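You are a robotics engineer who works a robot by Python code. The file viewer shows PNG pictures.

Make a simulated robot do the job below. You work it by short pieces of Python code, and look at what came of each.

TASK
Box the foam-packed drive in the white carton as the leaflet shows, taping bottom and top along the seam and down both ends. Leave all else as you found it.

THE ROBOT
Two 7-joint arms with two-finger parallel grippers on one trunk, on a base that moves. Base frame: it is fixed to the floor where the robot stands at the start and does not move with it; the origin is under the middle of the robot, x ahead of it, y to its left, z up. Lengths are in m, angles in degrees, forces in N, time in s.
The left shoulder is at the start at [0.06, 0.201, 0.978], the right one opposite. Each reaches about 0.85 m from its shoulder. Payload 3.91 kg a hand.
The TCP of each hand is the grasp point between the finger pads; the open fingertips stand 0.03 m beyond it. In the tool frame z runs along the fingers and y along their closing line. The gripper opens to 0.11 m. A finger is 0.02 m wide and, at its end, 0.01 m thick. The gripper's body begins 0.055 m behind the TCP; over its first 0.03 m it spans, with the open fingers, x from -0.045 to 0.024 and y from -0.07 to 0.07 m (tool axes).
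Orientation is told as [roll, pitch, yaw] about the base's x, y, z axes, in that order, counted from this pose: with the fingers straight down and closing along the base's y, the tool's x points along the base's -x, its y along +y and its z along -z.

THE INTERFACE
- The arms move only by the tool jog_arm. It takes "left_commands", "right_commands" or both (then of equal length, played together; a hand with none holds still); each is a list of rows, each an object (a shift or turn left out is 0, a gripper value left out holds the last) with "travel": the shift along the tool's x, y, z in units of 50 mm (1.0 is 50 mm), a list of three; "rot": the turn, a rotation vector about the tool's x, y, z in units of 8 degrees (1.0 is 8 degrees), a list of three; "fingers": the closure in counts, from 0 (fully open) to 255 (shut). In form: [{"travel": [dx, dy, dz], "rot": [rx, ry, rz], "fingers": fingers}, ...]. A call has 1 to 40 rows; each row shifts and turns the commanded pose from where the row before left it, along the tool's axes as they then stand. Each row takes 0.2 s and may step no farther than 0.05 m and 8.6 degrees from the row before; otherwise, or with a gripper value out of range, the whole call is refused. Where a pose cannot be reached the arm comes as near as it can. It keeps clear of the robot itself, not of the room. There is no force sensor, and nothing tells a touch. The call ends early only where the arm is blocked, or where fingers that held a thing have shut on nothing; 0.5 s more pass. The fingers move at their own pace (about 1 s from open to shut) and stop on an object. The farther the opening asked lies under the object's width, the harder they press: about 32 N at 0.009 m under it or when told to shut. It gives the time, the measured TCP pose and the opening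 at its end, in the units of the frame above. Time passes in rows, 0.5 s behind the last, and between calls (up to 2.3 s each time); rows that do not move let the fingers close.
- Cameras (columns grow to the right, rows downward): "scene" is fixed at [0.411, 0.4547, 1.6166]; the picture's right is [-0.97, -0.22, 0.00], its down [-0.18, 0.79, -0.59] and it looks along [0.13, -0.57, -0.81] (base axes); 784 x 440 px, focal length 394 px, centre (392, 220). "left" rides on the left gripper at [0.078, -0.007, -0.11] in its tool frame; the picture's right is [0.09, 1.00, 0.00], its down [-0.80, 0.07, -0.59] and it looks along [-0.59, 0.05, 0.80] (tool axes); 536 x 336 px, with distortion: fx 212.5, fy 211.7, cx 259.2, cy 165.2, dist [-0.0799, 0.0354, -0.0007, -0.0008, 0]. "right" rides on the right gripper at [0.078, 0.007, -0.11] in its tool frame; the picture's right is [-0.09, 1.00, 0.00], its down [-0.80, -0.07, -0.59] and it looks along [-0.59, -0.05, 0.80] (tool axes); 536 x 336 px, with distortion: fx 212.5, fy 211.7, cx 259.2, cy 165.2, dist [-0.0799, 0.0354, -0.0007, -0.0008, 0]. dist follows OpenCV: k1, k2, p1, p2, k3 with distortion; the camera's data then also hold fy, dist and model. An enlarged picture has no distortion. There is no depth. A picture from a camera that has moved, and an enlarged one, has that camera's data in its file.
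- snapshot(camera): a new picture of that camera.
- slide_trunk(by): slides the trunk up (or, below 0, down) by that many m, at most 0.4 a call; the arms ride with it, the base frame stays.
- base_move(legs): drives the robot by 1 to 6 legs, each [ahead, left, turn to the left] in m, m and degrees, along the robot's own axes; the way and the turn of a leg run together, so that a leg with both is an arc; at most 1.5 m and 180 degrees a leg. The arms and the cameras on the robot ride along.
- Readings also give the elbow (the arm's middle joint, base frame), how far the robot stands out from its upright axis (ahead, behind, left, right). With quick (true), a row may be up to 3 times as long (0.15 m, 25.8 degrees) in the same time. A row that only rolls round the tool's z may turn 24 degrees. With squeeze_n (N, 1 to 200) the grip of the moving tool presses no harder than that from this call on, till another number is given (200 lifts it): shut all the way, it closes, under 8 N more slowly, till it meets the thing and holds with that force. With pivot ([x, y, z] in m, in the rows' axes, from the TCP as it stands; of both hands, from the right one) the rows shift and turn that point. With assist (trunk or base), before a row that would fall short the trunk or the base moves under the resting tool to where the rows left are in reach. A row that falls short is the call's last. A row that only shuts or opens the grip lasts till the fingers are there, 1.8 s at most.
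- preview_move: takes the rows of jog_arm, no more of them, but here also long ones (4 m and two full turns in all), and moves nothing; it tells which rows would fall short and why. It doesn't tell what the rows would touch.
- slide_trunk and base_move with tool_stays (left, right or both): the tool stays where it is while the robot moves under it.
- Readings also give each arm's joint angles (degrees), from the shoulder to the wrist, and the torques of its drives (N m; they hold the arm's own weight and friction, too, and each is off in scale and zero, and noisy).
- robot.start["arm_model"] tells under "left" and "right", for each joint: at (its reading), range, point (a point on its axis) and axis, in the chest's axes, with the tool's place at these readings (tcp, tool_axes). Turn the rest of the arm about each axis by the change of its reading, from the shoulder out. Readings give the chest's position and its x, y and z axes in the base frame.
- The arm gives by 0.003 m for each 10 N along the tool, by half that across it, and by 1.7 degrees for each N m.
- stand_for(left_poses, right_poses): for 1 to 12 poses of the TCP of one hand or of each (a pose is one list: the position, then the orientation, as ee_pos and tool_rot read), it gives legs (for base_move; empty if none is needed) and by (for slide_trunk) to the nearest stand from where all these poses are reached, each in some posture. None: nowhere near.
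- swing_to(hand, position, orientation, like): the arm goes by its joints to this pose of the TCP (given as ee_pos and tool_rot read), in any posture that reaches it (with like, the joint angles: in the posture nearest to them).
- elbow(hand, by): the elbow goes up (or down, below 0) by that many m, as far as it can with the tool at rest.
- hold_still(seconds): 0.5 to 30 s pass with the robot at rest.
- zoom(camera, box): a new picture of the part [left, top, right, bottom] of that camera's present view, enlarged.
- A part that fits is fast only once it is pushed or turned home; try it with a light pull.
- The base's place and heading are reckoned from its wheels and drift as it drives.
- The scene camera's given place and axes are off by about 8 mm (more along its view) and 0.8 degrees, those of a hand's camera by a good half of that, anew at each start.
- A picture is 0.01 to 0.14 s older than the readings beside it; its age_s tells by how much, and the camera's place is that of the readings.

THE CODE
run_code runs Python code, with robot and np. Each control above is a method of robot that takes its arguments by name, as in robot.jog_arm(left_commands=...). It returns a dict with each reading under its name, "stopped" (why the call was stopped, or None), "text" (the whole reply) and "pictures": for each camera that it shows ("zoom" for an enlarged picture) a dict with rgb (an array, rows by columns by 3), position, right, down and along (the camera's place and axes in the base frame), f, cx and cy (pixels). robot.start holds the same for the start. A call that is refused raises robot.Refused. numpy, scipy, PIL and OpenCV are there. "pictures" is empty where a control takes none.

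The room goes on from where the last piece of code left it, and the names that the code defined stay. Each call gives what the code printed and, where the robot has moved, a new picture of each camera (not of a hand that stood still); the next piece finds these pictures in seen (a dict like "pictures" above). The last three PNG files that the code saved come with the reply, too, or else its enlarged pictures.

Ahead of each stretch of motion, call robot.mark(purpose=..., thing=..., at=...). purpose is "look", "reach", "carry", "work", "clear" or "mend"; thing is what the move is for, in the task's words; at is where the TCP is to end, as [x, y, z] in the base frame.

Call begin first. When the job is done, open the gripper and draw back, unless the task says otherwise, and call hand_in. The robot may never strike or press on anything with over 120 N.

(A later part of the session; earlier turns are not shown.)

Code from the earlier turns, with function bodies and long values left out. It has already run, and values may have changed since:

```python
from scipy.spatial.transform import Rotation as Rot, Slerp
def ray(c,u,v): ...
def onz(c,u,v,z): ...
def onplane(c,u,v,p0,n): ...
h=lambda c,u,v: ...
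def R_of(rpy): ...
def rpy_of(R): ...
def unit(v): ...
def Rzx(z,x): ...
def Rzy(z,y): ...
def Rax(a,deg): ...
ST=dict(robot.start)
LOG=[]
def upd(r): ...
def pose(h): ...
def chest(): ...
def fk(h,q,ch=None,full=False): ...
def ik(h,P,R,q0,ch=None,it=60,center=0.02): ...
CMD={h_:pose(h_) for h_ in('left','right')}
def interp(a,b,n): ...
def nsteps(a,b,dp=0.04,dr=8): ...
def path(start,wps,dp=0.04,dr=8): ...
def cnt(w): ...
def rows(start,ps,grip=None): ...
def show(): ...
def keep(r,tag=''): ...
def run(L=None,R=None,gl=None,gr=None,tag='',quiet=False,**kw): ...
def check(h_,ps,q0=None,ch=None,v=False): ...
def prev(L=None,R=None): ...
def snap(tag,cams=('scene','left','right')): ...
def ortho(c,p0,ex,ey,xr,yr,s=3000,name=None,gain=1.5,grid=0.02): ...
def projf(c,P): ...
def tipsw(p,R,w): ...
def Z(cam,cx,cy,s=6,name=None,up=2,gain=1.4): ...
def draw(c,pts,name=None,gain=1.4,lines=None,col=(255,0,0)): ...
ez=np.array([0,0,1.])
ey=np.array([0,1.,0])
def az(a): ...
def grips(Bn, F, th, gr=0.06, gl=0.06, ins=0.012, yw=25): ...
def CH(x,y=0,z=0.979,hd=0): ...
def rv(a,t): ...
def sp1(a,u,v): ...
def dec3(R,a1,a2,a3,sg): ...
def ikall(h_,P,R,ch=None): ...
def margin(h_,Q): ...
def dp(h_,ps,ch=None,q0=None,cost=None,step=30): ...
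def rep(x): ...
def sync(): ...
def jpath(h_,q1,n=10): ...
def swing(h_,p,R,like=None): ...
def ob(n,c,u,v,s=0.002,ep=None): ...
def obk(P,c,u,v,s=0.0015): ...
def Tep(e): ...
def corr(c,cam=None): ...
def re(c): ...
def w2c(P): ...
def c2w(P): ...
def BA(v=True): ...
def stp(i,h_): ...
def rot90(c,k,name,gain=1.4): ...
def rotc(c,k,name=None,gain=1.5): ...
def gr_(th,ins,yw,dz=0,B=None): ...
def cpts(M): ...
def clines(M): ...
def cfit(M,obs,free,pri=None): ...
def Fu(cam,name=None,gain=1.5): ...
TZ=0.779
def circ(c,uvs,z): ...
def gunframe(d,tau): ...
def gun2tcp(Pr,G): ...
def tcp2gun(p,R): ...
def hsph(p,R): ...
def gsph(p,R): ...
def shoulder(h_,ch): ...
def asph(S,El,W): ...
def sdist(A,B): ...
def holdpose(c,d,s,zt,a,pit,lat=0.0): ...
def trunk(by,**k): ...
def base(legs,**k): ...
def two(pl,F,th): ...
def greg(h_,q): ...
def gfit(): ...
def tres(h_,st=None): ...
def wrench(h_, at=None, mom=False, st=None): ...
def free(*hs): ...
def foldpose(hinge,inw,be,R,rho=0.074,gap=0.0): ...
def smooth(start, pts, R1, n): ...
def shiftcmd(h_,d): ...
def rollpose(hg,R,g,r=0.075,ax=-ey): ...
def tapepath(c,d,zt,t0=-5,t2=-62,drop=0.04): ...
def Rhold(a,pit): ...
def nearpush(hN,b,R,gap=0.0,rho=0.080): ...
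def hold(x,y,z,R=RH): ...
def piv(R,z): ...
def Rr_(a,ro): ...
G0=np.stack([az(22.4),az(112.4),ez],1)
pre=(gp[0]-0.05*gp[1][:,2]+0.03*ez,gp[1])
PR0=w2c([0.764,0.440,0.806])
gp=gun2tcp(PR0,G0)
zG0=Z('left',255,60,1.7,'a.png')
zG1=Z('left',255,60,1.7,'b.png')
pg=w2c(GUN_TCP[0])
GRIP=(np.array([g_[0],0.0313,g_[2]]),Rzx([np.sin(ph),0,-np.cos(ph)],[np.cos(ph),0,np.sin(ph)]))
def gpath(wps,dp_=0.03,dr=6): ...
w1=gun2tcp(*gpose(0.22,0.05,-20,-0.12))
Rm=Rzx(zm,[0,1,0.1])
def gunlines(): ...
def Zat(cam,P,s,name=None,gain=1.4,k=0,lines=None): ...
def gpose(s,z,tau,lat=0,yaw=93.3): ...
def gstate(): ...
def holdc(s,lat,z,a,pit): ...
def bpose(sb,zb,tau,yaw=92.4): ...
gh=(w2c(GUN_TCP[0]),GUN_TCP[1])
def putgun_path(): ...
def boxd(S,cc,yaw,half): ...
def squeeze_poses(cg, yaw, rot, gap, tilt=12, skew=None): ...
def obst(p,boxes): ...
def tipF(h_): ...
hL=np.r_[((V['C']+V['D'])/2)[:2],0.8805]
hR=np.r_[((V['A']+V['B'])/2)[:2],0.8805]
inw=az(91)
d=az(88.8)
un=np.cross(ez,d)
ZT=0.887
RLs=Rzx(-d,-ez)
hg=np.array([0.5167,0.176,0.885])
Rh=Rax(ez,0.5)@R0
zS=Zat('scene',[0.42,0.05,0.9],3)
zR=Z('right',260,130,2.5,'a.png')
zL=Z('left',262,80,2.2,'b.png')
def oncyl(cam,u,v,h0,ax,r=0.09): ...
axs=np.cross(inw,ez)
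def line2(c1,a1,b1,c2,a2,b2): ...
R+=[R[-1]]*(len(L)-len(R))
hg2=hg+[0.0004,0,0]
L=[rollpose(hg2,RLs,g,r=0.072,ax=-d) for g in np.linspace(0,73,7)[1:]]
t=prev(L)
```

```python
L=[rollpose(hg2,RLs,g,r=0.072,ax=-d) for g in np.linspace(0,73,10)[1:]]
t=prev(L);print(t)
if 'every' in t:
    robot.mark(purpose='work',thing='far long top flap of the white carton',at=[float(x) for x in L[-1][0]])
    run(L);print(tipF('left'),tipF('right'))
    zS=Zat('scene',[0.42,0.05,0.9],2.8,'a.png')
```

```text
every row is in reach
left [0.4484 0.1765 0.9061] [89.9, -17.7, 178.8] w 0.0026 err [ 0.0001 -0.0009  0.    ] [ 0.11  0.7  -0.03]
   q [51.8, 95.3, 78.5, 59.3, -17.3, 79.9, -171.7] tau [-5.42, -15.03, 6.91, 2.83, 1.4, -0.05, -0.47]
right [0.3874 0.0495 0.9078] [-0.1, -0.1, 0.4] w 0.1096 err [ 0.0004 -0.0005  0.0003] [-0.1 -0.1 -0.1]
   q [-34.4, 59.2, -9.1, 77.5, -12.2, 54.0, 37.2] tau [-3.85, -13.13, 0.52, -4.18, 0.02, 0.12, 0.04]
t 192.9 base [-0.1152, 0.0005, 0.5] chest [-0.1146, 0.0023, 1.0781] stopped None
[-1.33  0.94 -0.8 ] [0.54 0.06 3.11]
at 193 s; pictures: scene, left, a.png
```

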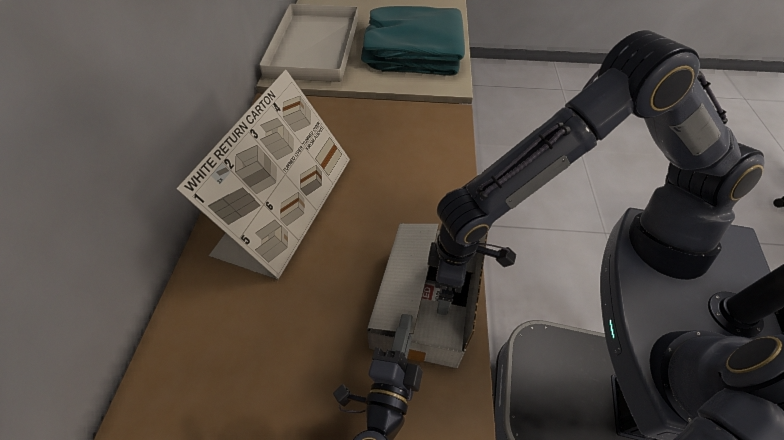

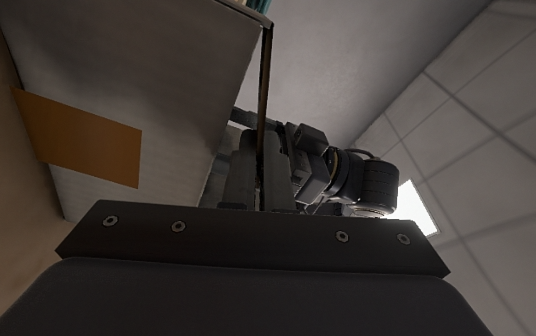

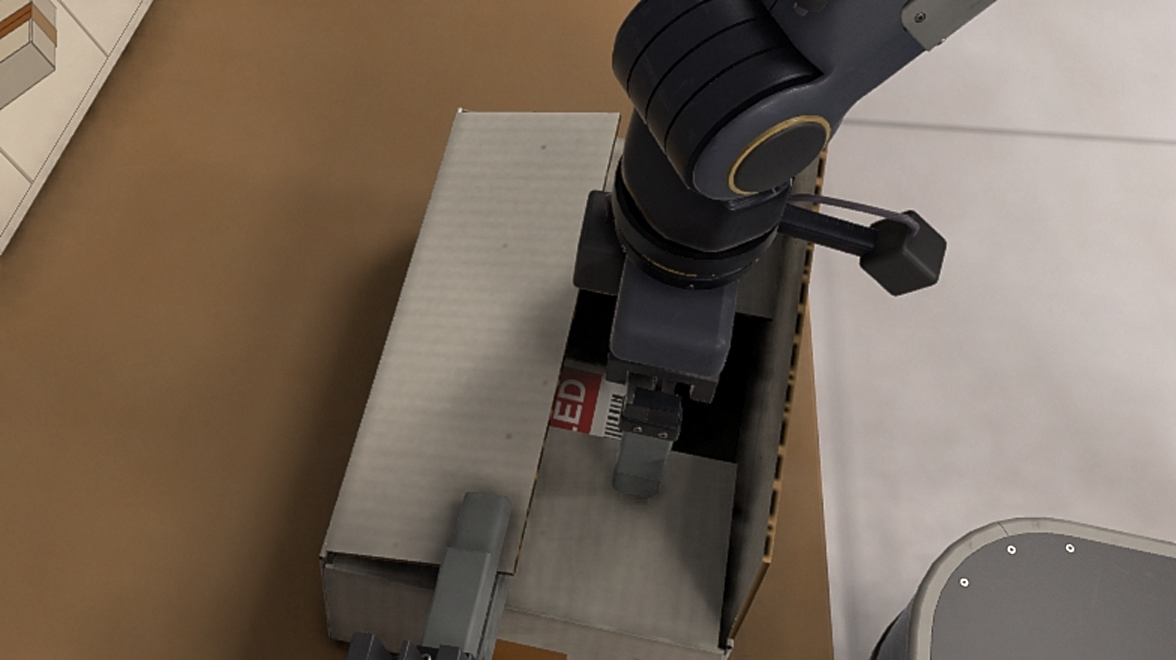

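```python
def handpts(p,R,w):
    pts=[[sx*0.01,sy*(w/2+t_),z_] for sx in(-1,1) for sy in(-1,1) for t_ in(0,0.011) for z_ in np.linspace(0.03,-0.055,10)]
    pts+=[[x_,y_,z_] for x_ in np.linspace(-0.045,0.024,5) for y_ in np.linspace(-0.07,0.07,5) for z_ in(-0.055,-0.085,-0.12)]
    pts+=[[x_,y_,z_] for x_ in np.linspace(0.04,0.11,6) for y_ in(-0.02,0.025) for z_ in(-0.10,-0.14)]
    return p+np.array(pts)@R.T
hN=np.array([0.3338,0.057,0.885]);nx=-un
def flapd(P_,b):
    b=np.radians(b);fd=np.cos(b)*ez+np.sin(b)*nx;out=np.sin(b)*ez-np.cos(b)*nx;q=P_-hN;a=q@fd;o=q@out
    return np.hypot(a-np.clip(a,0,0.09),o).min()-0.002
WN=0.076
def npush(b,R,gap=0.0,rho=0.078):
    p,_=foldpose(hN,nx,b,R,rho=rho,gap=gap);return p+(WN/2+0.008)*R[:,1],R
s0=npush(0,Rhold(23,50),gap=0.006)
pr=CMD['right'][0]
R=smooth(CMD['right'],[pr+[0,0,0.13],[0.33,0.07,1.065],s0[0]+[-0.02,0,0.04],s0[0]],s0[1],10)
for p_ in R: print(p_[0],round(flapd(handpts(*p_,0.11),0),3),round(flapd(handpts(*p_,WN),0),3))
bs=[0,12,25,38,51,63];R2_=[npush(b,Rhold(23,50-15*b/63)) for b in bs[1:]]
for b,p_ in zip(bs[1:],R2_): print(b,p_[0],round(flapd(handpts(*p_,WN),b),4),round(sdist(hsph(*p_),hsph(*CMD['left'])),3))
hp=hold(0.4245,0.096,0.885+0.031,Rhold(23,35));print(hp[0],[round(flapd(handpts(*hp,WN),b),4) for b in(62,65,68,71)],sdist(hsph(*hp),hsph(*CMD['left'])))
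from scipy.spatial.distance import cdist
print(cdist(handpts(*hp,WN),handpts(*CMD['left'],0.013)).min())
print(prev(None,R+R2_+[hp]))
```

```text
[0.3838 0.0511 0.9535] 0.032 0.033
[0.3749 0.0541 0.9879] 0.024 0.026
[0.3617 0.0586 1.0117] 0.014 0.016
[0.3456 0.0639 1.0259] 0.019 0.019
[0.3281 0.0697 1.0316] 0.022 0.022
[0.311  0.0754 1.03  ] 0.02 0.021
[0.2959 0.0807 1.0224] 0.018 0.022
[0.2849 0.085  1.0104] 0.013 0.015
[0.2799 0.0879 0.9956] 0.004 0.011
[0.283  0.089  0.9796] -0.002 0.005
12 [0.3046 0.0882 0.9769] -0.0012 0.13
25 [0.3207 0.0875 0.9702] -0.0011 0.114
38 [0.3354 0.087  0.9598] -0.001 0.099
51 [0.3435 0.0916 0.9494] -0.0008 0.087
63 [0.3492 0.0909 0.9385] -0.0006 0.08
[0.4072 0.0886 0.9414] [np.float64(-0.0014), np.float64(-0.0006), np.float64(-0.0011), np.float64(0.0031)] 0.0477798754282521
0.026801809314275317
every row is in reach
at 193 s; pictures: scene
```

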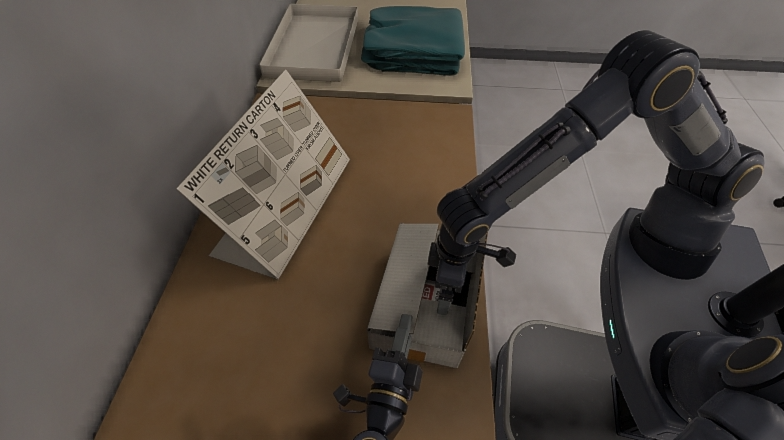

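```python
hp=hold(0.4245,0.096,0.918,Rhold(23,35))
RR_=R+R2_+interp(R2_[-1],hp,3)
robot.mark(purpose='work',thing='near long top flap of the white carton',at=[float(x) for x in hp[0]])
run(None,RR_,gr={2:WN});print(tipF('left'),tipF('right'))
zS=Zat('scene',[0.42,0.05,0.9],2.8,'a.png')
```

```text
left [0.4514 0.1781 0.906 ] [89.9, -17.5, 179.6] w 0.0026 err [ 0.0031  0.0007 -0.0001] [0.1  0.5  0.77]
   q [51.9, 95.3, 78.5, 59.4, -17.3, 79.2, -171.8] tau [-6.08, -14.88, 5.88, 4.82, 1.45, 1.47, -0.34]
right [0.4076 0.0894 0.9447] [0.2, -55.0, 23.2] w 0.0765 err [0.0004 0.0008 0.0013] [0.11 0.05 0.36]
   q [-78.0, 78.5, -61.5, 108.8, -31.3, -30.0, 73.7] tau [-1.06, -12.3, -4.5, -2.8, 0.41, 0.1, -0.02]
t 197.0 base [-0.1152, 0.0005, 0.5] chest [-0.1146, 0.0028, 1.0783] stopped None
[ 5.44  1.63 -2.07] [-4.05  0.12  2.45]
at 197 s; pictures: scene, right, a.png
```

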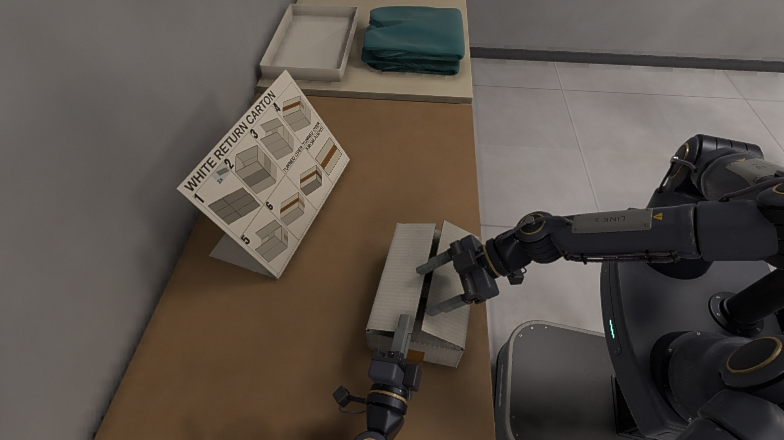

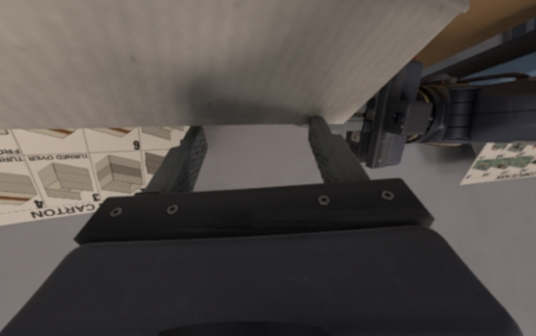

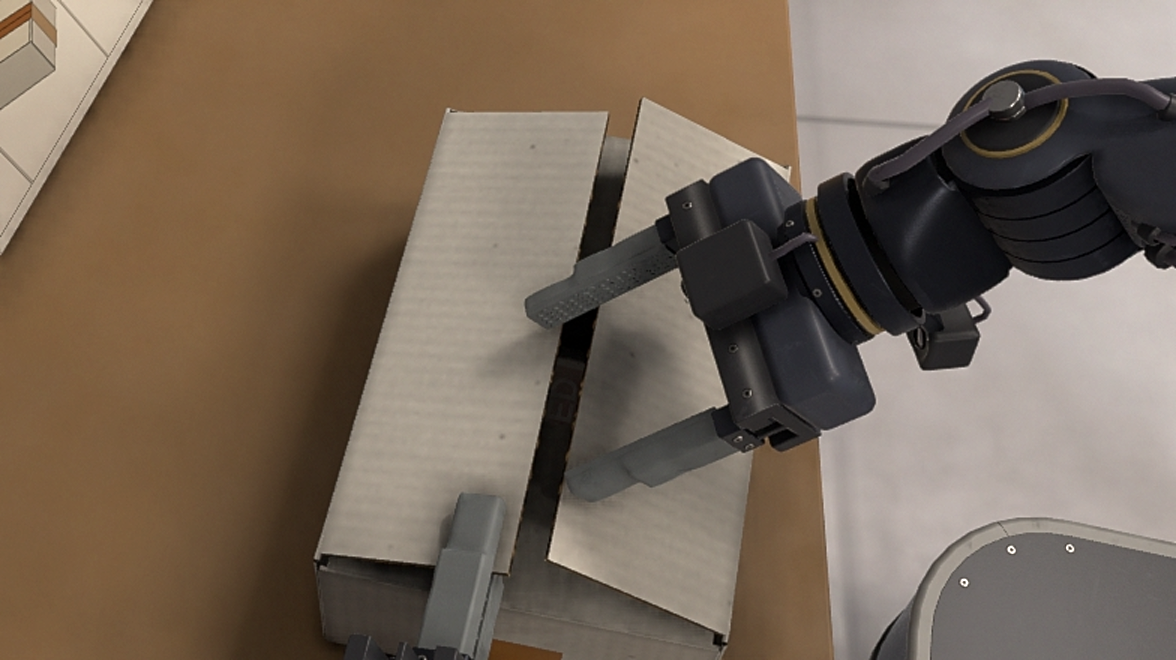

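```python
for n_,u,v,z_ in[('A',447,112,0.885),('D',316,558,0.885),('C',727,645,0.885),('B',789,168,0.885),('fR',608,113,0.914),('fL',510,574,0.914),('nR',641,99,0.922),('nL',549,559,0.922)]: print(n_,onz(zS,u,v,z_))
p,R_=pose('right')
for sg in(-1,1): q=p+R_@[0.01,sg*(WN/2+0.005),0.03];print(q,projf(zS,q))
z1=Zat('scene',[0.425,0.11,0.915],6,'a.png')
```

```text
A [ 0.5187 -0.0727  0.885 ]
D [0.52   0.1837 0.885 ]
C [0.3353 0.1795 0.885 ]
B [ 0.3352 -0.0796  0.885 ]
fR [ 0.4331 -0.0709  0.914 ]
fL [0.4328 0.1816 0.914 ]
nR [ 0.4178 -0.0778  0.922 ]
nL [0.4177 0.1743 0.922 ]
[0.4419 0.0574 0.9192] [[544.8213 316.2149]]
[0.4078 0.1364 0.9194] [[586.8941 485.3718]]
at 197 s; pictures: a.png
```

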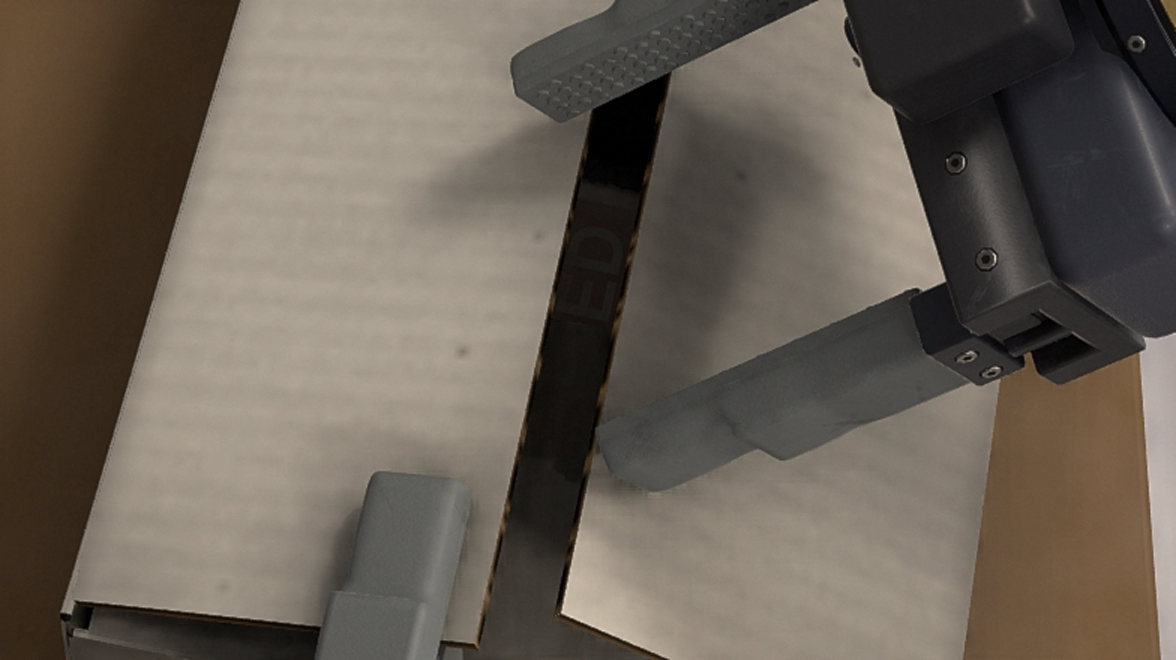

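```python
hp2=hold(0.428,0.096,0.9095,Rhold(23,35))
pl,Rl=CMD['left']
l1=(pl+[0.0025,0,0.0005],Rl);l2=(pl+[0.003,0,0.002],Rl)
L=[l1,l1,l2]+interp(l2,(l2[0]+[0,0.055,0.001],Rl),3)
R=[hp2]*len(L)
robot.mark(purpose='clear',thing='far long top flap of the white carton',at=[float(x) for x in L[-1][0]])
run(L,R,gl={1:0.013});print(tipF('left'),tipF('right'))
zS=Zat('scene',[0.42,0.05,0.9],2.8,'a.png')
```

```text
left [0.4515 0.2305 0.9079] [90.1, -16.9, 178.7] w 0.0127 err [ 0.0002 -0.0019 -0.0012] [-0.1  -0.1  -0.07]
   q [52.2, 95.0, 81.9, 50.6, -18.9, 89.6, -172.5] tau [-4.54, -16.4, 5.52, 2.83, 1.32, 0.15, 0.0]
right [0.4121 0.0896 0.9376] [-0.1, -55.3, 23.4] w 0.0765 err [0.0014 0.001  0.0027] [ 0.07 -0.3   0.32]
   q [-77.3, 80.0, -61.5, 108.0, -30.0, -30.8, 73.2] tau [-1.38, -11.04, -3.01, -2.03, 0.18, 0.12, 0.11]
t 199.5 base [-0.1152, 0.0005, 0.5] chest [-0.1148, 0.0014, 1.0776] stopped None
[-0.26 -0.49 -0.36] [-2.97 -0.48  5.56]
at 200 s; pictures: scene, right, left, a.png
```

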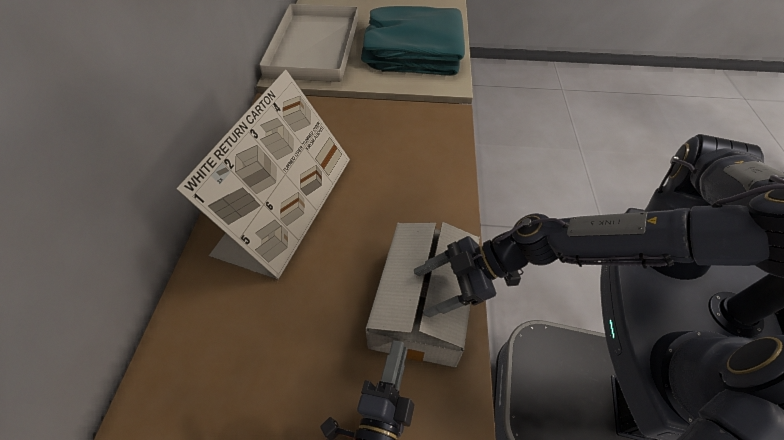

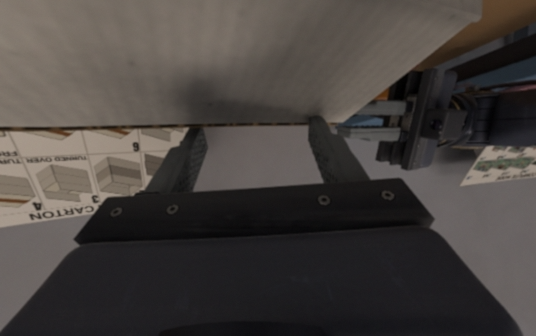

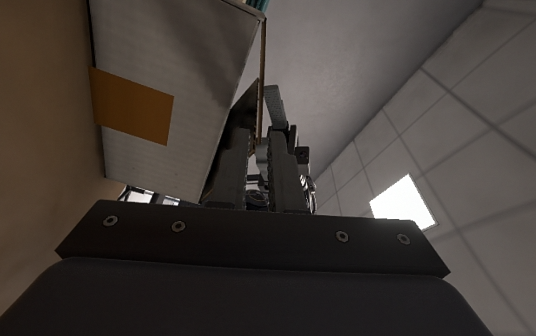

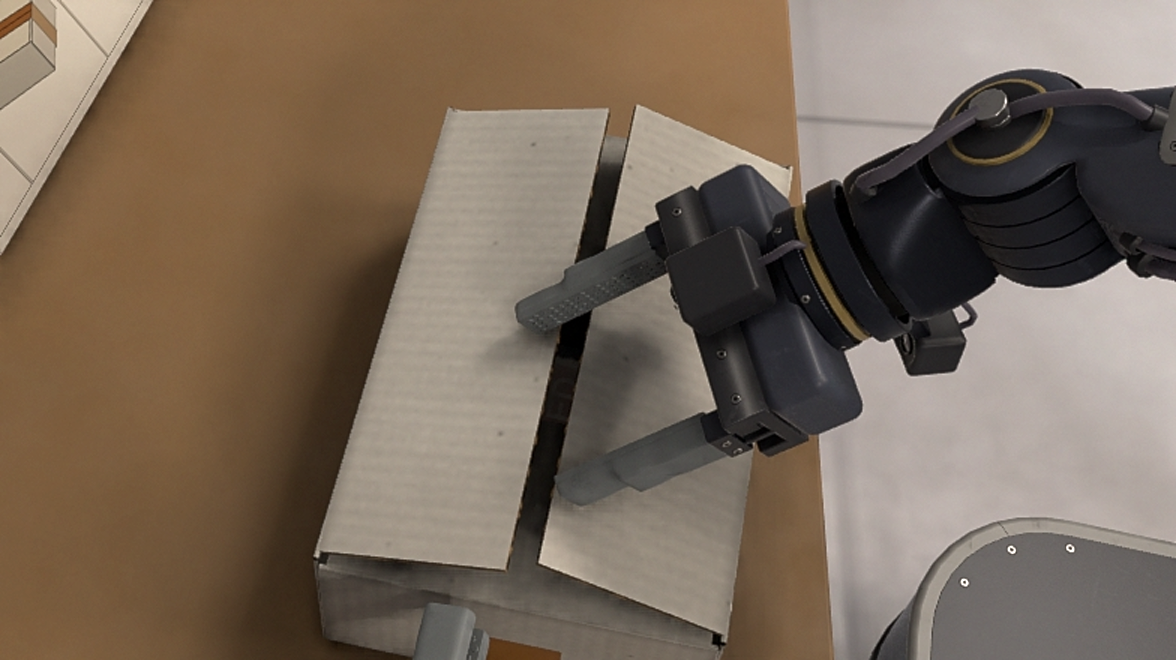

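```python
print(type(LOG),len(LOG),type(LOG[0]))
for e_ in LOG:
    try:
        if 50<e_['t']<125: print(e_['t'],e_['left_ee_pos'],e_['left_tool_rot'],e_['left_joint angles'],e_['left_gripper_width'],'| R',e_['right_ee_pos'],'ch',e_['chest position'])
    except Exception as x_: print(x_,list(e_)[:40]);break
```

```text
Traceback (most recent call last):
  File "code118", line 1, in <module>
    print(type(LOG),len(LOG),type(LOG[0]))
                                  ~~~^^^
IndexError: list index out of range
at 200 s; pictures: none, as the robot has not moved
```

```python
print(Rm, rpy_of(Rm), pg, w1)
Q_,El_,_=ikall('left',*gp);print(np.c_[Q_,El_[:,2]*100][::6].round())
pl,Rl=CMD['left']
print(np.degrees(Rot.from_matrix(pre[1]@Rl.T).as_rotvec()))
L=smooth(CMD['left'],[pl+[0,0.07,0.03],[0.46,0.35,0.98],pre[0]],pre[1],20)
print(prev(L+[gp]))
print(rep(dp('left',L+[gp],q0=np.array(ST['left_joint angles']))))
for p_ in L[::2]: print(p_[0],p_[1][:,2],p_[1][:,0],obst(p_,[]))
```

```text
[[ 0.0201  0.7045  0.7094]
 [ 0.9966 -0.0706  0.0419]
 [ 0.0796  0.7062 -0.7036]] [ 45.1063   4.5653 -91.1562] [0.5297 0.3813 0.8137] (array([0.5056, 0.3377, 1.2585]), array([[-0.7446, -0.0721,  0.6636],
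       [-0.2787,  0.9369, -0.2109],
       [-0.6065, -0.342 , -0.7177]]))
[[  59.  116.  105.   86.   12.  -67.   38.   85.]
 [  61.  101.   86.   86.   22.  -62.   56.   92.]
 [  57.   85.   68.   86.   30.  -55.   74.  101.]
 [  49.   72.   48.   86.   35.  -46.   93.  109.]
 [  35.   63.   25.   86.   36.  -36.  114.  116.]
 [  18.   60.   -2.   86.   29.  -27.  141.  121.]
 [  -4.   67.  -37.   86.   -0.  -20. -162.  121.]
 [ -15.   78.  -58.   86.  -25.  -24. -118.  117.]
 [ -21.   92.  -77.   86.  -35.  -33.  -87.  111.]
 [ -22.  108.  -95.   86.  -36.  -43.  -65.  102.]
 [  61.  103.   89.   86. -160.   63. -127.   91.]
 [  58.   88.   71.   86. -152.   56. -109.   99.]
 [  51.   74.   52.   86. -146.   48.  -90.  108.]
 [  38.   64.   29.   86. -144.   38.  -70.  115.]
 [  21.   60.    3.   86. -149.   28.  -44.  120.]
 [ -12.   74.  -51.   86.  162.   22.   49.  119.]
 [ -20.   87.  -71.   86.  147.   30.   84.  113.]
 [ -22.  103.  -89.   86.  144.   40.  108.  105.]
 [-124.  -83. -115.   86.   31.  -54.   77.  102.]
 [-126.  -78. -121.   86. -147.   51.  -97.  105.]]
[100.7089 -35.3201  43.2687]
every row is in reach
(np.float64(18.3), array([62., 21., 43., 52., 17., 26.,  5.]), np.float64(13.0), array([  54.,   97.,   93.,   54.,  -33.,   89., -167.]), array([  52.,   76.,   55.,   86., -147.,   49.,  -94.]))
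[0.4513 0.2428 0.9136] [ 0.0181 -0.996  -0.0878] [ 0.9643  0.0406 -0.2618] [np.float64(0.068)]
[0.4519 0.2624 0.9228] [ 0.1029 -0.961  -0.2566] [ 0.9707  0.1533 -0.1849] [np.float64(0.092)]
[0.4532 0.2806 0.9311] [ 0.1937 -0.8909 -0.4108] [ 0.9639  0.2508 -0.0894] [np.float64(0.115)]
[0.4552 0.2974 0.9378] [ 0.2869 -0.7885 -0.544 ] [0.944  0.3292 0.0207] [np.float64(0.136)]
[0.4581 0.3126 0.9418] [ 0.3786 -0.6579 -0.651 ] [0.912  0.3852 0.1411] [np.float64(0.152)]
[0.462  0.3263 0.9422] [ 0.4653 -0.5044 -0.7274] [0.869  0.4167 0.2669] [np.float64(0.16)]
[0.4669 0.3384 0.9381] [ 0.5434 -0.3341 -0.7701] [0.8168 0.4224 0.393 ] [np.float64(0.157)]
[0.473  0.3488 0.9285] [ 0.6097 -0.154  -0.7775] [0.7575 0.402  0.5144] [np.float64(0.148)]
[0.4804 0.3576 0.9124] [ 0.6617  0.0288 -0.7492] [0.6935 0.3564 0.6262] [np.float64(0.131)]
[0.4892 0.3646 0.8889] [ 0.6972  0.2069 -0.6864] [0.6273 0.2874 0.7238] [np.float64(0.106)]
at 200 s; pictures: scene
```

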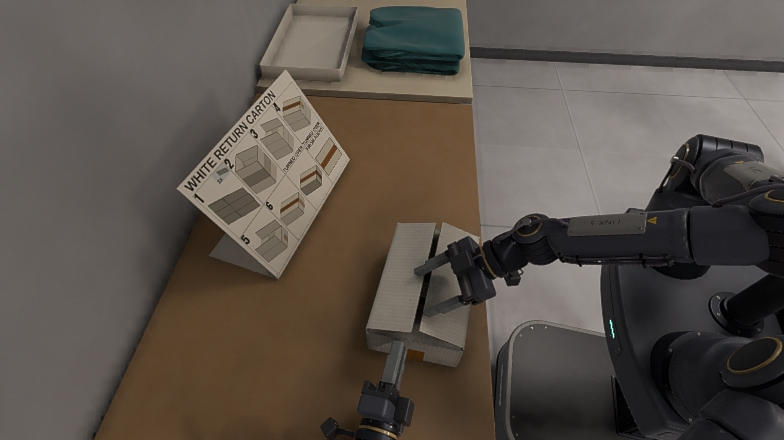

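```python
L=smooth(CMD['left'],[pl+[0,0.07,0.025],[0.46,0.35,0.96],pre[0]],pre[1],14)
hp3=hold(0.4268,0.096,ZT-0.007,Rhold(23,35))
R=interp(CMD['right'],hp3,4)
print(min(sdist(hsph(*p_),gsph(*gh)) for p_ in L))
t=prev(L,R);print(t)
if 'every' in t:
    robot.mark(purpose='reach',thing='tape gun',at=[float(x) for x in gp[0]])
    run(L,R,gl={4:0.055});print(tipF('left'),tipF('right'))
    zS=Zat('scene',[0.42,0.05,0.9],2.8,'a.png')
    zG=Zat('left',gh[0]+[0.03,0.012,0],1.6,'b.png',lines=None)
```

```text
0.05848919337553607
every row is in reach
left [0.4931 0.3676 0.8747] [0.5, 49.9, -157.4] w 0.0547 err [-0.001   0.0002  0.0006] [-0.34 -0.03 -0.18]
   q [42.9, 54.7, 37.4, 98.5, -139.2, 43.2, -74.1] tau [-4.88, -14.58, 5.11, -2.26, -0.45, 0.29, -0.02]
right [0.4101 0.0897 0.9098] [0.0, -55.7, 23.0] w 0.0761 err [0.0006 0.0011 0.0044] [ 0.27 -0.64  0.  ]
   q [-77.3, 85.9, -61.3, 107.7, -24.4, -33.5, 73.0] tau [-0.91, -10.13, -1.96, -0.54, -0.23, 0.24, 0.03]
t 202.9 base [-0.1152, 0.0005, 0.5] chest [-0.115, 0.0015, 1.0781] stopped None
[-0.57 -0.15  0.58] [-1.07 -0.27  8.98]
at 203 s; pictures: scene, right, left, a.png, b.png
```

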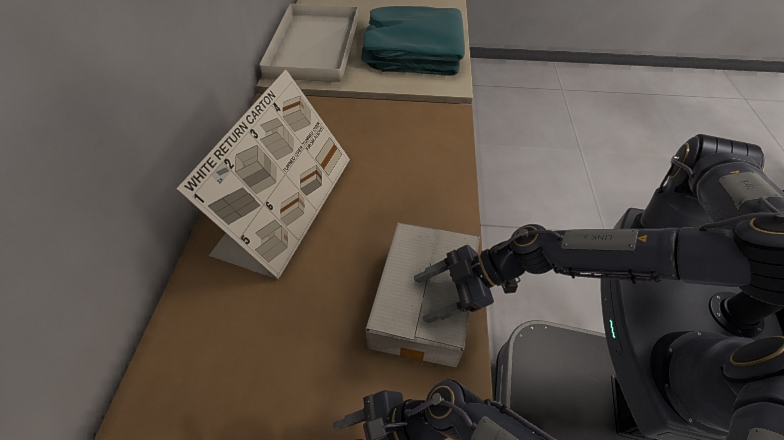

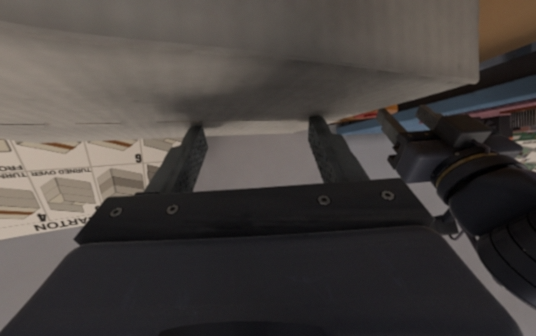

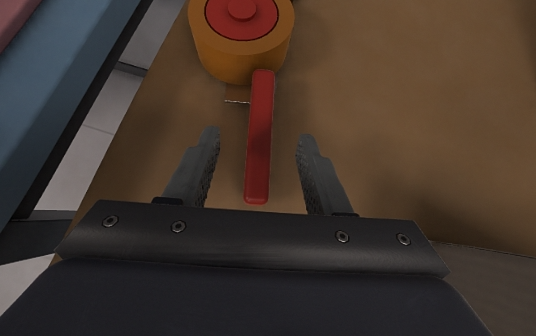

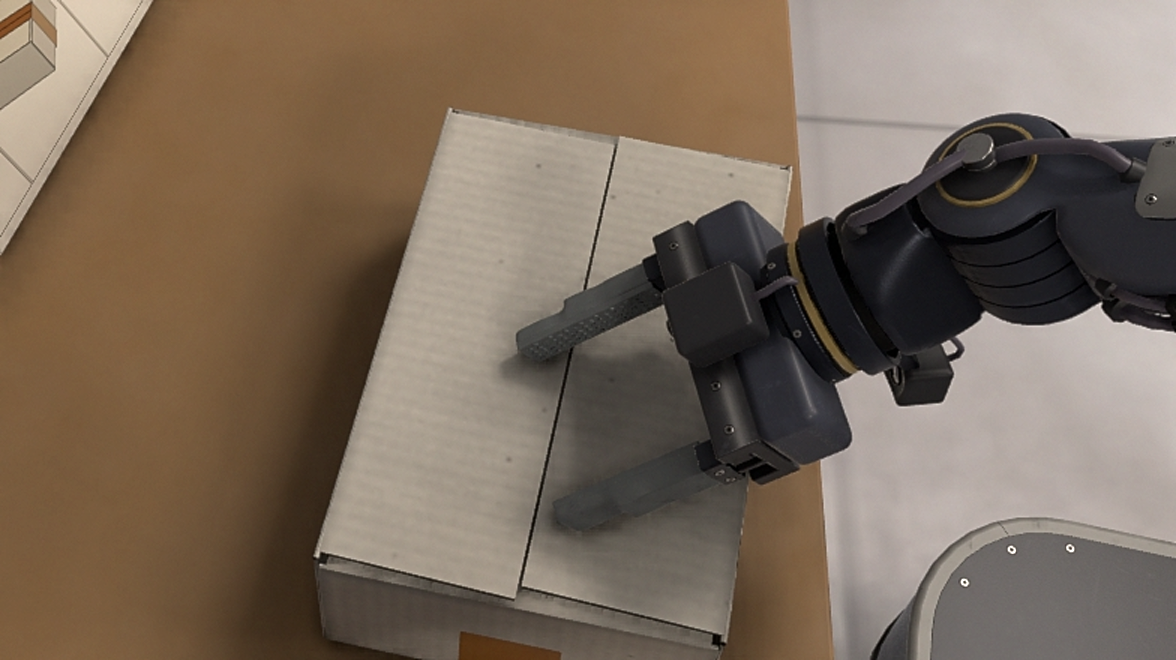

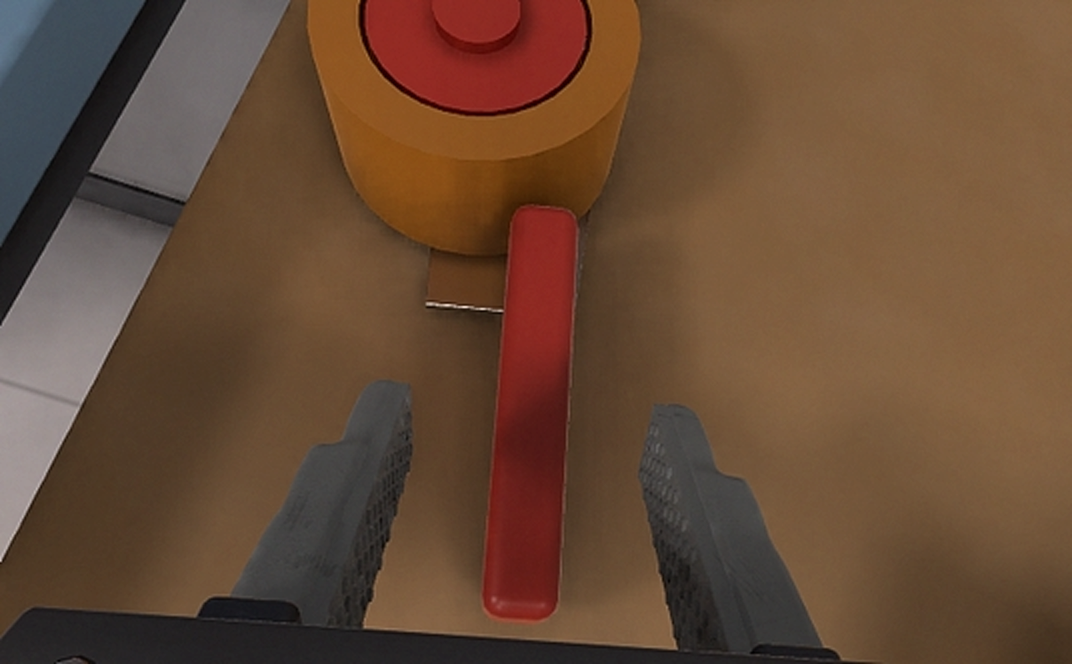

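```python
a_,b_=onz(zG,521,614,0.822),onz(zG,544,207,0.822);print(a_,b_,np.degrees(np.arctan2(*(b_-a_)[[1,0]])))
for g_ in(gp,gh): print([(g_[1][:,1]@(q-g_[0])).round(4) for q in(a_,b_)],az(22.4)@(a_-g_[0]))
print('hub',onz(zG,477,114,0.831), G0.T@(a_-PR0),G0.T@(b_-PR0))
print(GRIP)
PP={n_:onz(zS,u,v,0.8865) for n_,u,v in[('A',447,112),('D',316,558),('C',727,645),('B',790,168),('fR',614,143),('fL',515,599),('nR',619,136),('nL',521,586),('s1',598,230),('s2',532,530)]}
for k_ in PP: print(k_,PP[k_])
print(np.degrees(np.arctan2(*(PP['s2']-PP['s1'])[[1,0]])),np.mean([PP[k_] for k_ in('fR','fL','nR','nL')],0),np.mean([PP[k_] for k_ in 'ABCD'],0))
for z_,nm in((zG0,'a.png'),(zG1,'b.png')):
    draw(z_,None,nm);print(z_['position'],projf(z_,[a_,b_]))
```

```text
[0.4792 0.3593 0.822 ] [0.5982 0.4093 0.822 ] 22.776177640206978
[np.float64(0.0025), np.float64(0.0016)] -0.05573231003124357
[np.float64(0.0012), np.float64(0.0001)] -0.05507101634480157
hub [0.6117 0.44   0.831 ] [-0.2937  0.0285  0.016 ] [-0.1647  0.0294  0.016 ]
(array([-0.2387,  0.0313,  0.0077]), array([[ 0.6455,  0.    ,  0.7638],
       [ 0.    , -1.    ,  0.    ],
       [ 0.7638,  0.    , -0.6455]]))
A [ 0.5184 -0.0716  0.8865]
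D [0.5198 0.1843 0.8865]
C [0.3355 0.18   0.8865]
B [ 0.3348 -0.0786  0.8865]
fR [ 0.4276 -0.0727  0.8865]
fL [0.4292 0.1817 0.8865]
nR [ 0.4257 -0.0778  0.8865]
nL [0.4278 0.1753 0.8865]
s1 [ 0.4265 -0.0168  0.8865]
s2 [0.4281 0.1486 0.8865]
89.43118480235248 [0.4276 0.0516 0.8865] [0.4271 0.0535 0.8865]
[0.5035 0.3775 0.9381] [[540.9536 910.8378]
 [577.4122 208.2556]]
[0.485  0.3787 1.0963] [[544.6395 738.3693]
 [561.7978 429.7279]]
at 203 s; pictures: a.png, b.png
```

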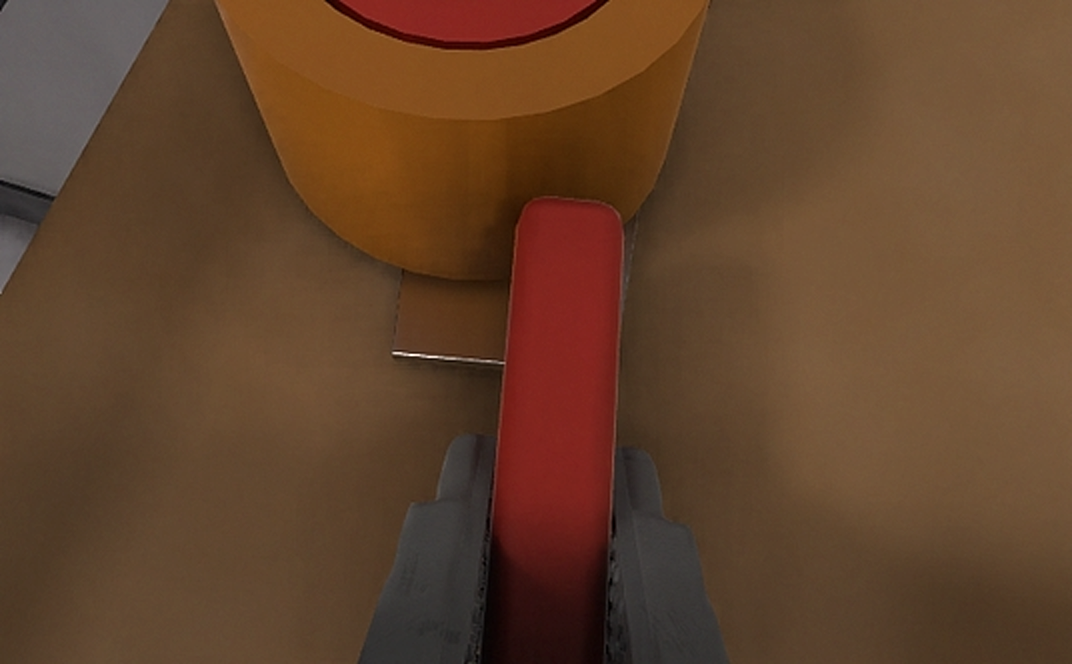

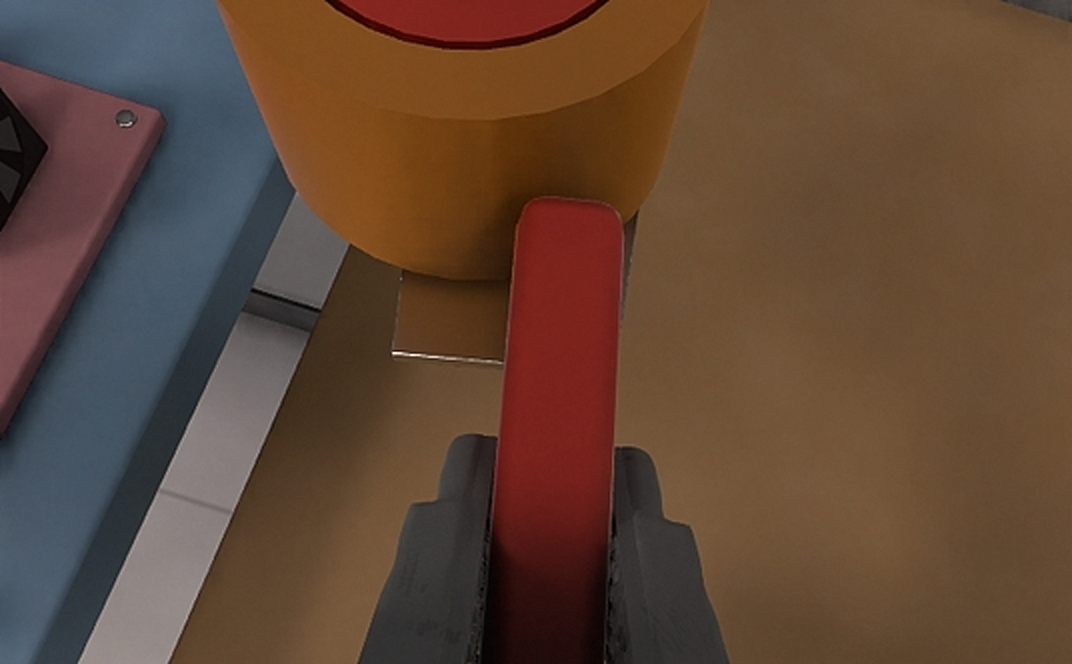

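```python
c=np.array([0.4274,0.052,0]);d=az(89.5);un=az(179.5);YW=91.6
def gp_(s,z,tau,lat=0,yaw=None): return gpose(s,z,tau,lat,YW if yaw is None else yaw)
sv=CMD['left']
lift=(gp[0]+[-0.02,0,0.14],gp[1])
w1=gun2tcp(*gp_(0.22,0.05,-20,-0.12));print(w1[0])
A1=path(sv,[gp,lift,([0.50,0.38,1.06],Rm),w1],dp=0.04,dr=8)
CMD['left']=A1[-1]
A2=gpath([gp_(0,0.035,0,-0.105),gp_(-0.10,0.03,3,-0.06),gp_(-0.158,0.015,5,0),gp_(-0.153,-0.052,5),gp_(-0.134,-0.052,5),gp_(-0.134,0.009,5),gp_(-0.072,0.009,5)])
CMD['left']=A2[-1]
A3=gpath([gp_(0.118,0.006,-67),gp_(0.137,0.004,-70),gp_(0.136,-0.04,-70),gp_(0.137,-0.036,-33),bpose(0.121,-0.015,-24,YW),gp_(0.161,-0.05,-80)])
CMD['left']=sv
Q_,inf=dp('left',A1+A2+A3,q0=np.array(ST['left_joint angles']));print(rep((Q_,inf)))
if Q_ is not None:
    for i_ in range(0,len(Q_),4): p_=(A1+A2+A3)[i_];print(i_,p_[0],Q_[i_].round(),inf['E'][i_].round(2),tcp2gun(*p_)[0].round(3))
CB=(np.r_[c[:2],0.833],-0.5,np.array([0.093,0.135,0.054]))
print('gun-carton',[round(boxd(gsph(*p_),*CB),3) for p_ in A1[3:]])
print('gun-table',[round((gsph(*p_)[:,2]-gsph(*p_)[:,3]).min()-TZ,3) for p_ in A1[3:]])
print('gun-right',min(sdist(np.r_[gsph(*p_),hsph(*p_)],hsph(*CMD['right'])) for p_ in A1[3:]+A2))
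print(prev((A1+A2+A3)[::3]))
```

```text
[0.5402 0.3229 1.172 ]
(np.float64(10.0), array([44., 31., 44., 44., 20., 31., 80.]), np.float64(13.0), array([  42.,   60.,   35.,   92., -142.,   42.,  -74.]), array([ 84.,  87.,  86.,  70., -20.,  60., -11.]))
0 [0.5119 0.3751 0.8431] [  42.   60.   35.   92. -142.   42.  -74.] [0.16 0.45 1.17] [0.745 0.437 0.836]
4 [0.5148 0.3828 0.917 ] [  45.   53.   45.   94. -129.   43.  -88.] [0.13 0.46 1.2 ] [0.747 0.445 0.91 ]
8 [0.5068 0.382  0.9844] [  52.   50.   60.   94. -111.   47.  -87.] [0.1  0.47 1.21] [0.723 0.486 0.963]
12 [0.5029 0.3809 1.0276] [ 55.  45.  65.  91. -94.  44. -73.] [0.08 0.47 1.24] [0.687 0.524 0.968]
16 [0.5029 0.3759 1.068 ] [ 56.  41.  67.  87. -79.  43. -57.] [0.07 0.47 1.25] [0.645 0.531 0.952]
20 [0.5143 0.3596 1.1   ] [ 50.  40.  66.  79. -66.  49. -37.] [0.08 0.45 1.26] [0.595 0.491 0.915]
24 [0.5258 0.3433 1.132 ] [ 45.  39.  63.  71. -54.  53. -15.] [0.09 0.44 1.27] [0.557 0.407 0.902]
28 [0.5373 0.327  1.164 ] [ 41.  39.  62.  66. -46.  54.  10.] [0.1  0.43 1.28] [0.547 0.299 0.925]
32 [0.5347 0.2094 1.1712] [ 21.  34.  47.  73. -52.  50.  34.] [0.12 0.37 1.32] [0.543 0.188 0.931]
36 [0.5274 0.0575 1.1637] [ -3.  43.  43.  70. -73.  63.  54.] [0.17 0.28 1.31] [0.535 0.079 0.924]
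40 [ 0.4914 -0.0645  1.1555] [-20.  53.  42.  63. -81.  75.  64.] [0.2  0.19 1.3 ] [ 0.498 -0.024  0.918]
44 [ 0.4198 -0.1582  1.137 ] [-32.  60.  43.  62. -85.  84.  74.] [0.19 0.12 1.29] [ 0.426 -0.106  0.902]
48 [ 0.42   -0.1342  1.07  ] [-25.  60.  43.  75. -89.  78.  83.] [0.21 0.15 1.28] [ 0.426 -0.082  0.835]
52 [ 0.4202 -0.1135  1.131 ] [-25.  55.  45.  72. -85.  81.  76.] [0.19 0.17 1.3 ] [ 0.426 -0.061  0.896]
56 [0.4194 0.0095 1.1362] [  8.  45.  67.  94. -88.  73.  80.] [0.18 0.32 1.29] [0.427 0.012 0.896]
60 [0.4172 0.1708 1.1152] [ 57.  50.  95. 108. -83.  52.  68.] [0.08 0.48 1.21] [0.428 0.075 0.894]
64 [0.4155 0.3156 1.056 ] [ 80.  72. 102. 100. -60.  47.  34.] [-0.01  0.54  1.06] [0.428 0.138 0.894]
68 [0.4149 0.4018 0.98  ] [ 85.  84.  97.  85. -40.  54.   8.] [-0.03  0.53  0.99] [0.429 0.188 0.869]
72 [0.416  0.3632 1.0139] [ 84.  70.  93.  95. -47.  45.  16.] [-0.03  0.54  1.08] [0.429 0.188 0.849]
76 [0.418  0.2925 1.0682] [ 76.  50.  91. 104. -64.  41.  38.] [0.   0.51 1.2 ] [0.429 0.189 0.851]
80 [0.4178 0.3074 1.0608] [ 78.  51.  90. 103. -59.  39.  33.] [-0.    0.52  1.19] [0.429 0.196 0.848]
84 [0.4159 0.3888 0.9967] [ 85.  72.  91.  90. -40.  47.   8.] [-0.03  0.54  1.06] [0.429 0.204 0.842]
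88 [0.4147 0.4423 0.9093] [ 84.  87.  86.  70. -20.  60. -11.] [-0.02  0.53  0.98] [0.429 0.213 0.837]
gun-carton [np.float64(0.195), np.float64(0.195), np.float64(0.2), np.float64(0.205), np.float64(0.209), np.float64(0.213), np.float64(0.217), np.float64(0.221), np.float64(0.225), np.float64(0.229), np.float64(0.232), np.float64(0.235), np.float64(0.235), np.float64(0.225), np.float64(0.214), np.float64(0.202), np.float64(0.189), np.float64(0.176), np.float64(0.162), np.float64(0.149), np.float64(0.137), np.float64(0.126), np.float64(0.118), np.float64(0.113), np.float64(0.112), np.float64(0.104), np.float64(0.084)]
gun-table [np.float64(0.036), np.float64(0.071), np.float64(0.106), np.float64(0.11), np.float64(0.114), np.float64(0.117), np.float64(0.119), np.float64(0.122), np.float64(0.124), np.float64(0.126), np.float64(0.128), np.float64(0.13), np.float64(0.133), np.float64(0.131), np.float64(0.13), np.float64(0.13), np.float64(0.125), np.float64(0.118), np.float64(0.113), np.float64(0.109), np.float64(0.107), np.float64(0.108), np.float64(0.11), np.float64(0.114), np.float64(0.121), np.float64(0.131), np.float64(0.143)]
gun-right 0.03174009664556216
left hand would fall short: row 16 (row 16: the arm would meet the other arm; short by 0.017 m and 0.0 degrees; another posture of the arm reaches the last pose; with assist the robot looks for a place from which the rows are in reach)
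at 203 s; pictures: scene
```

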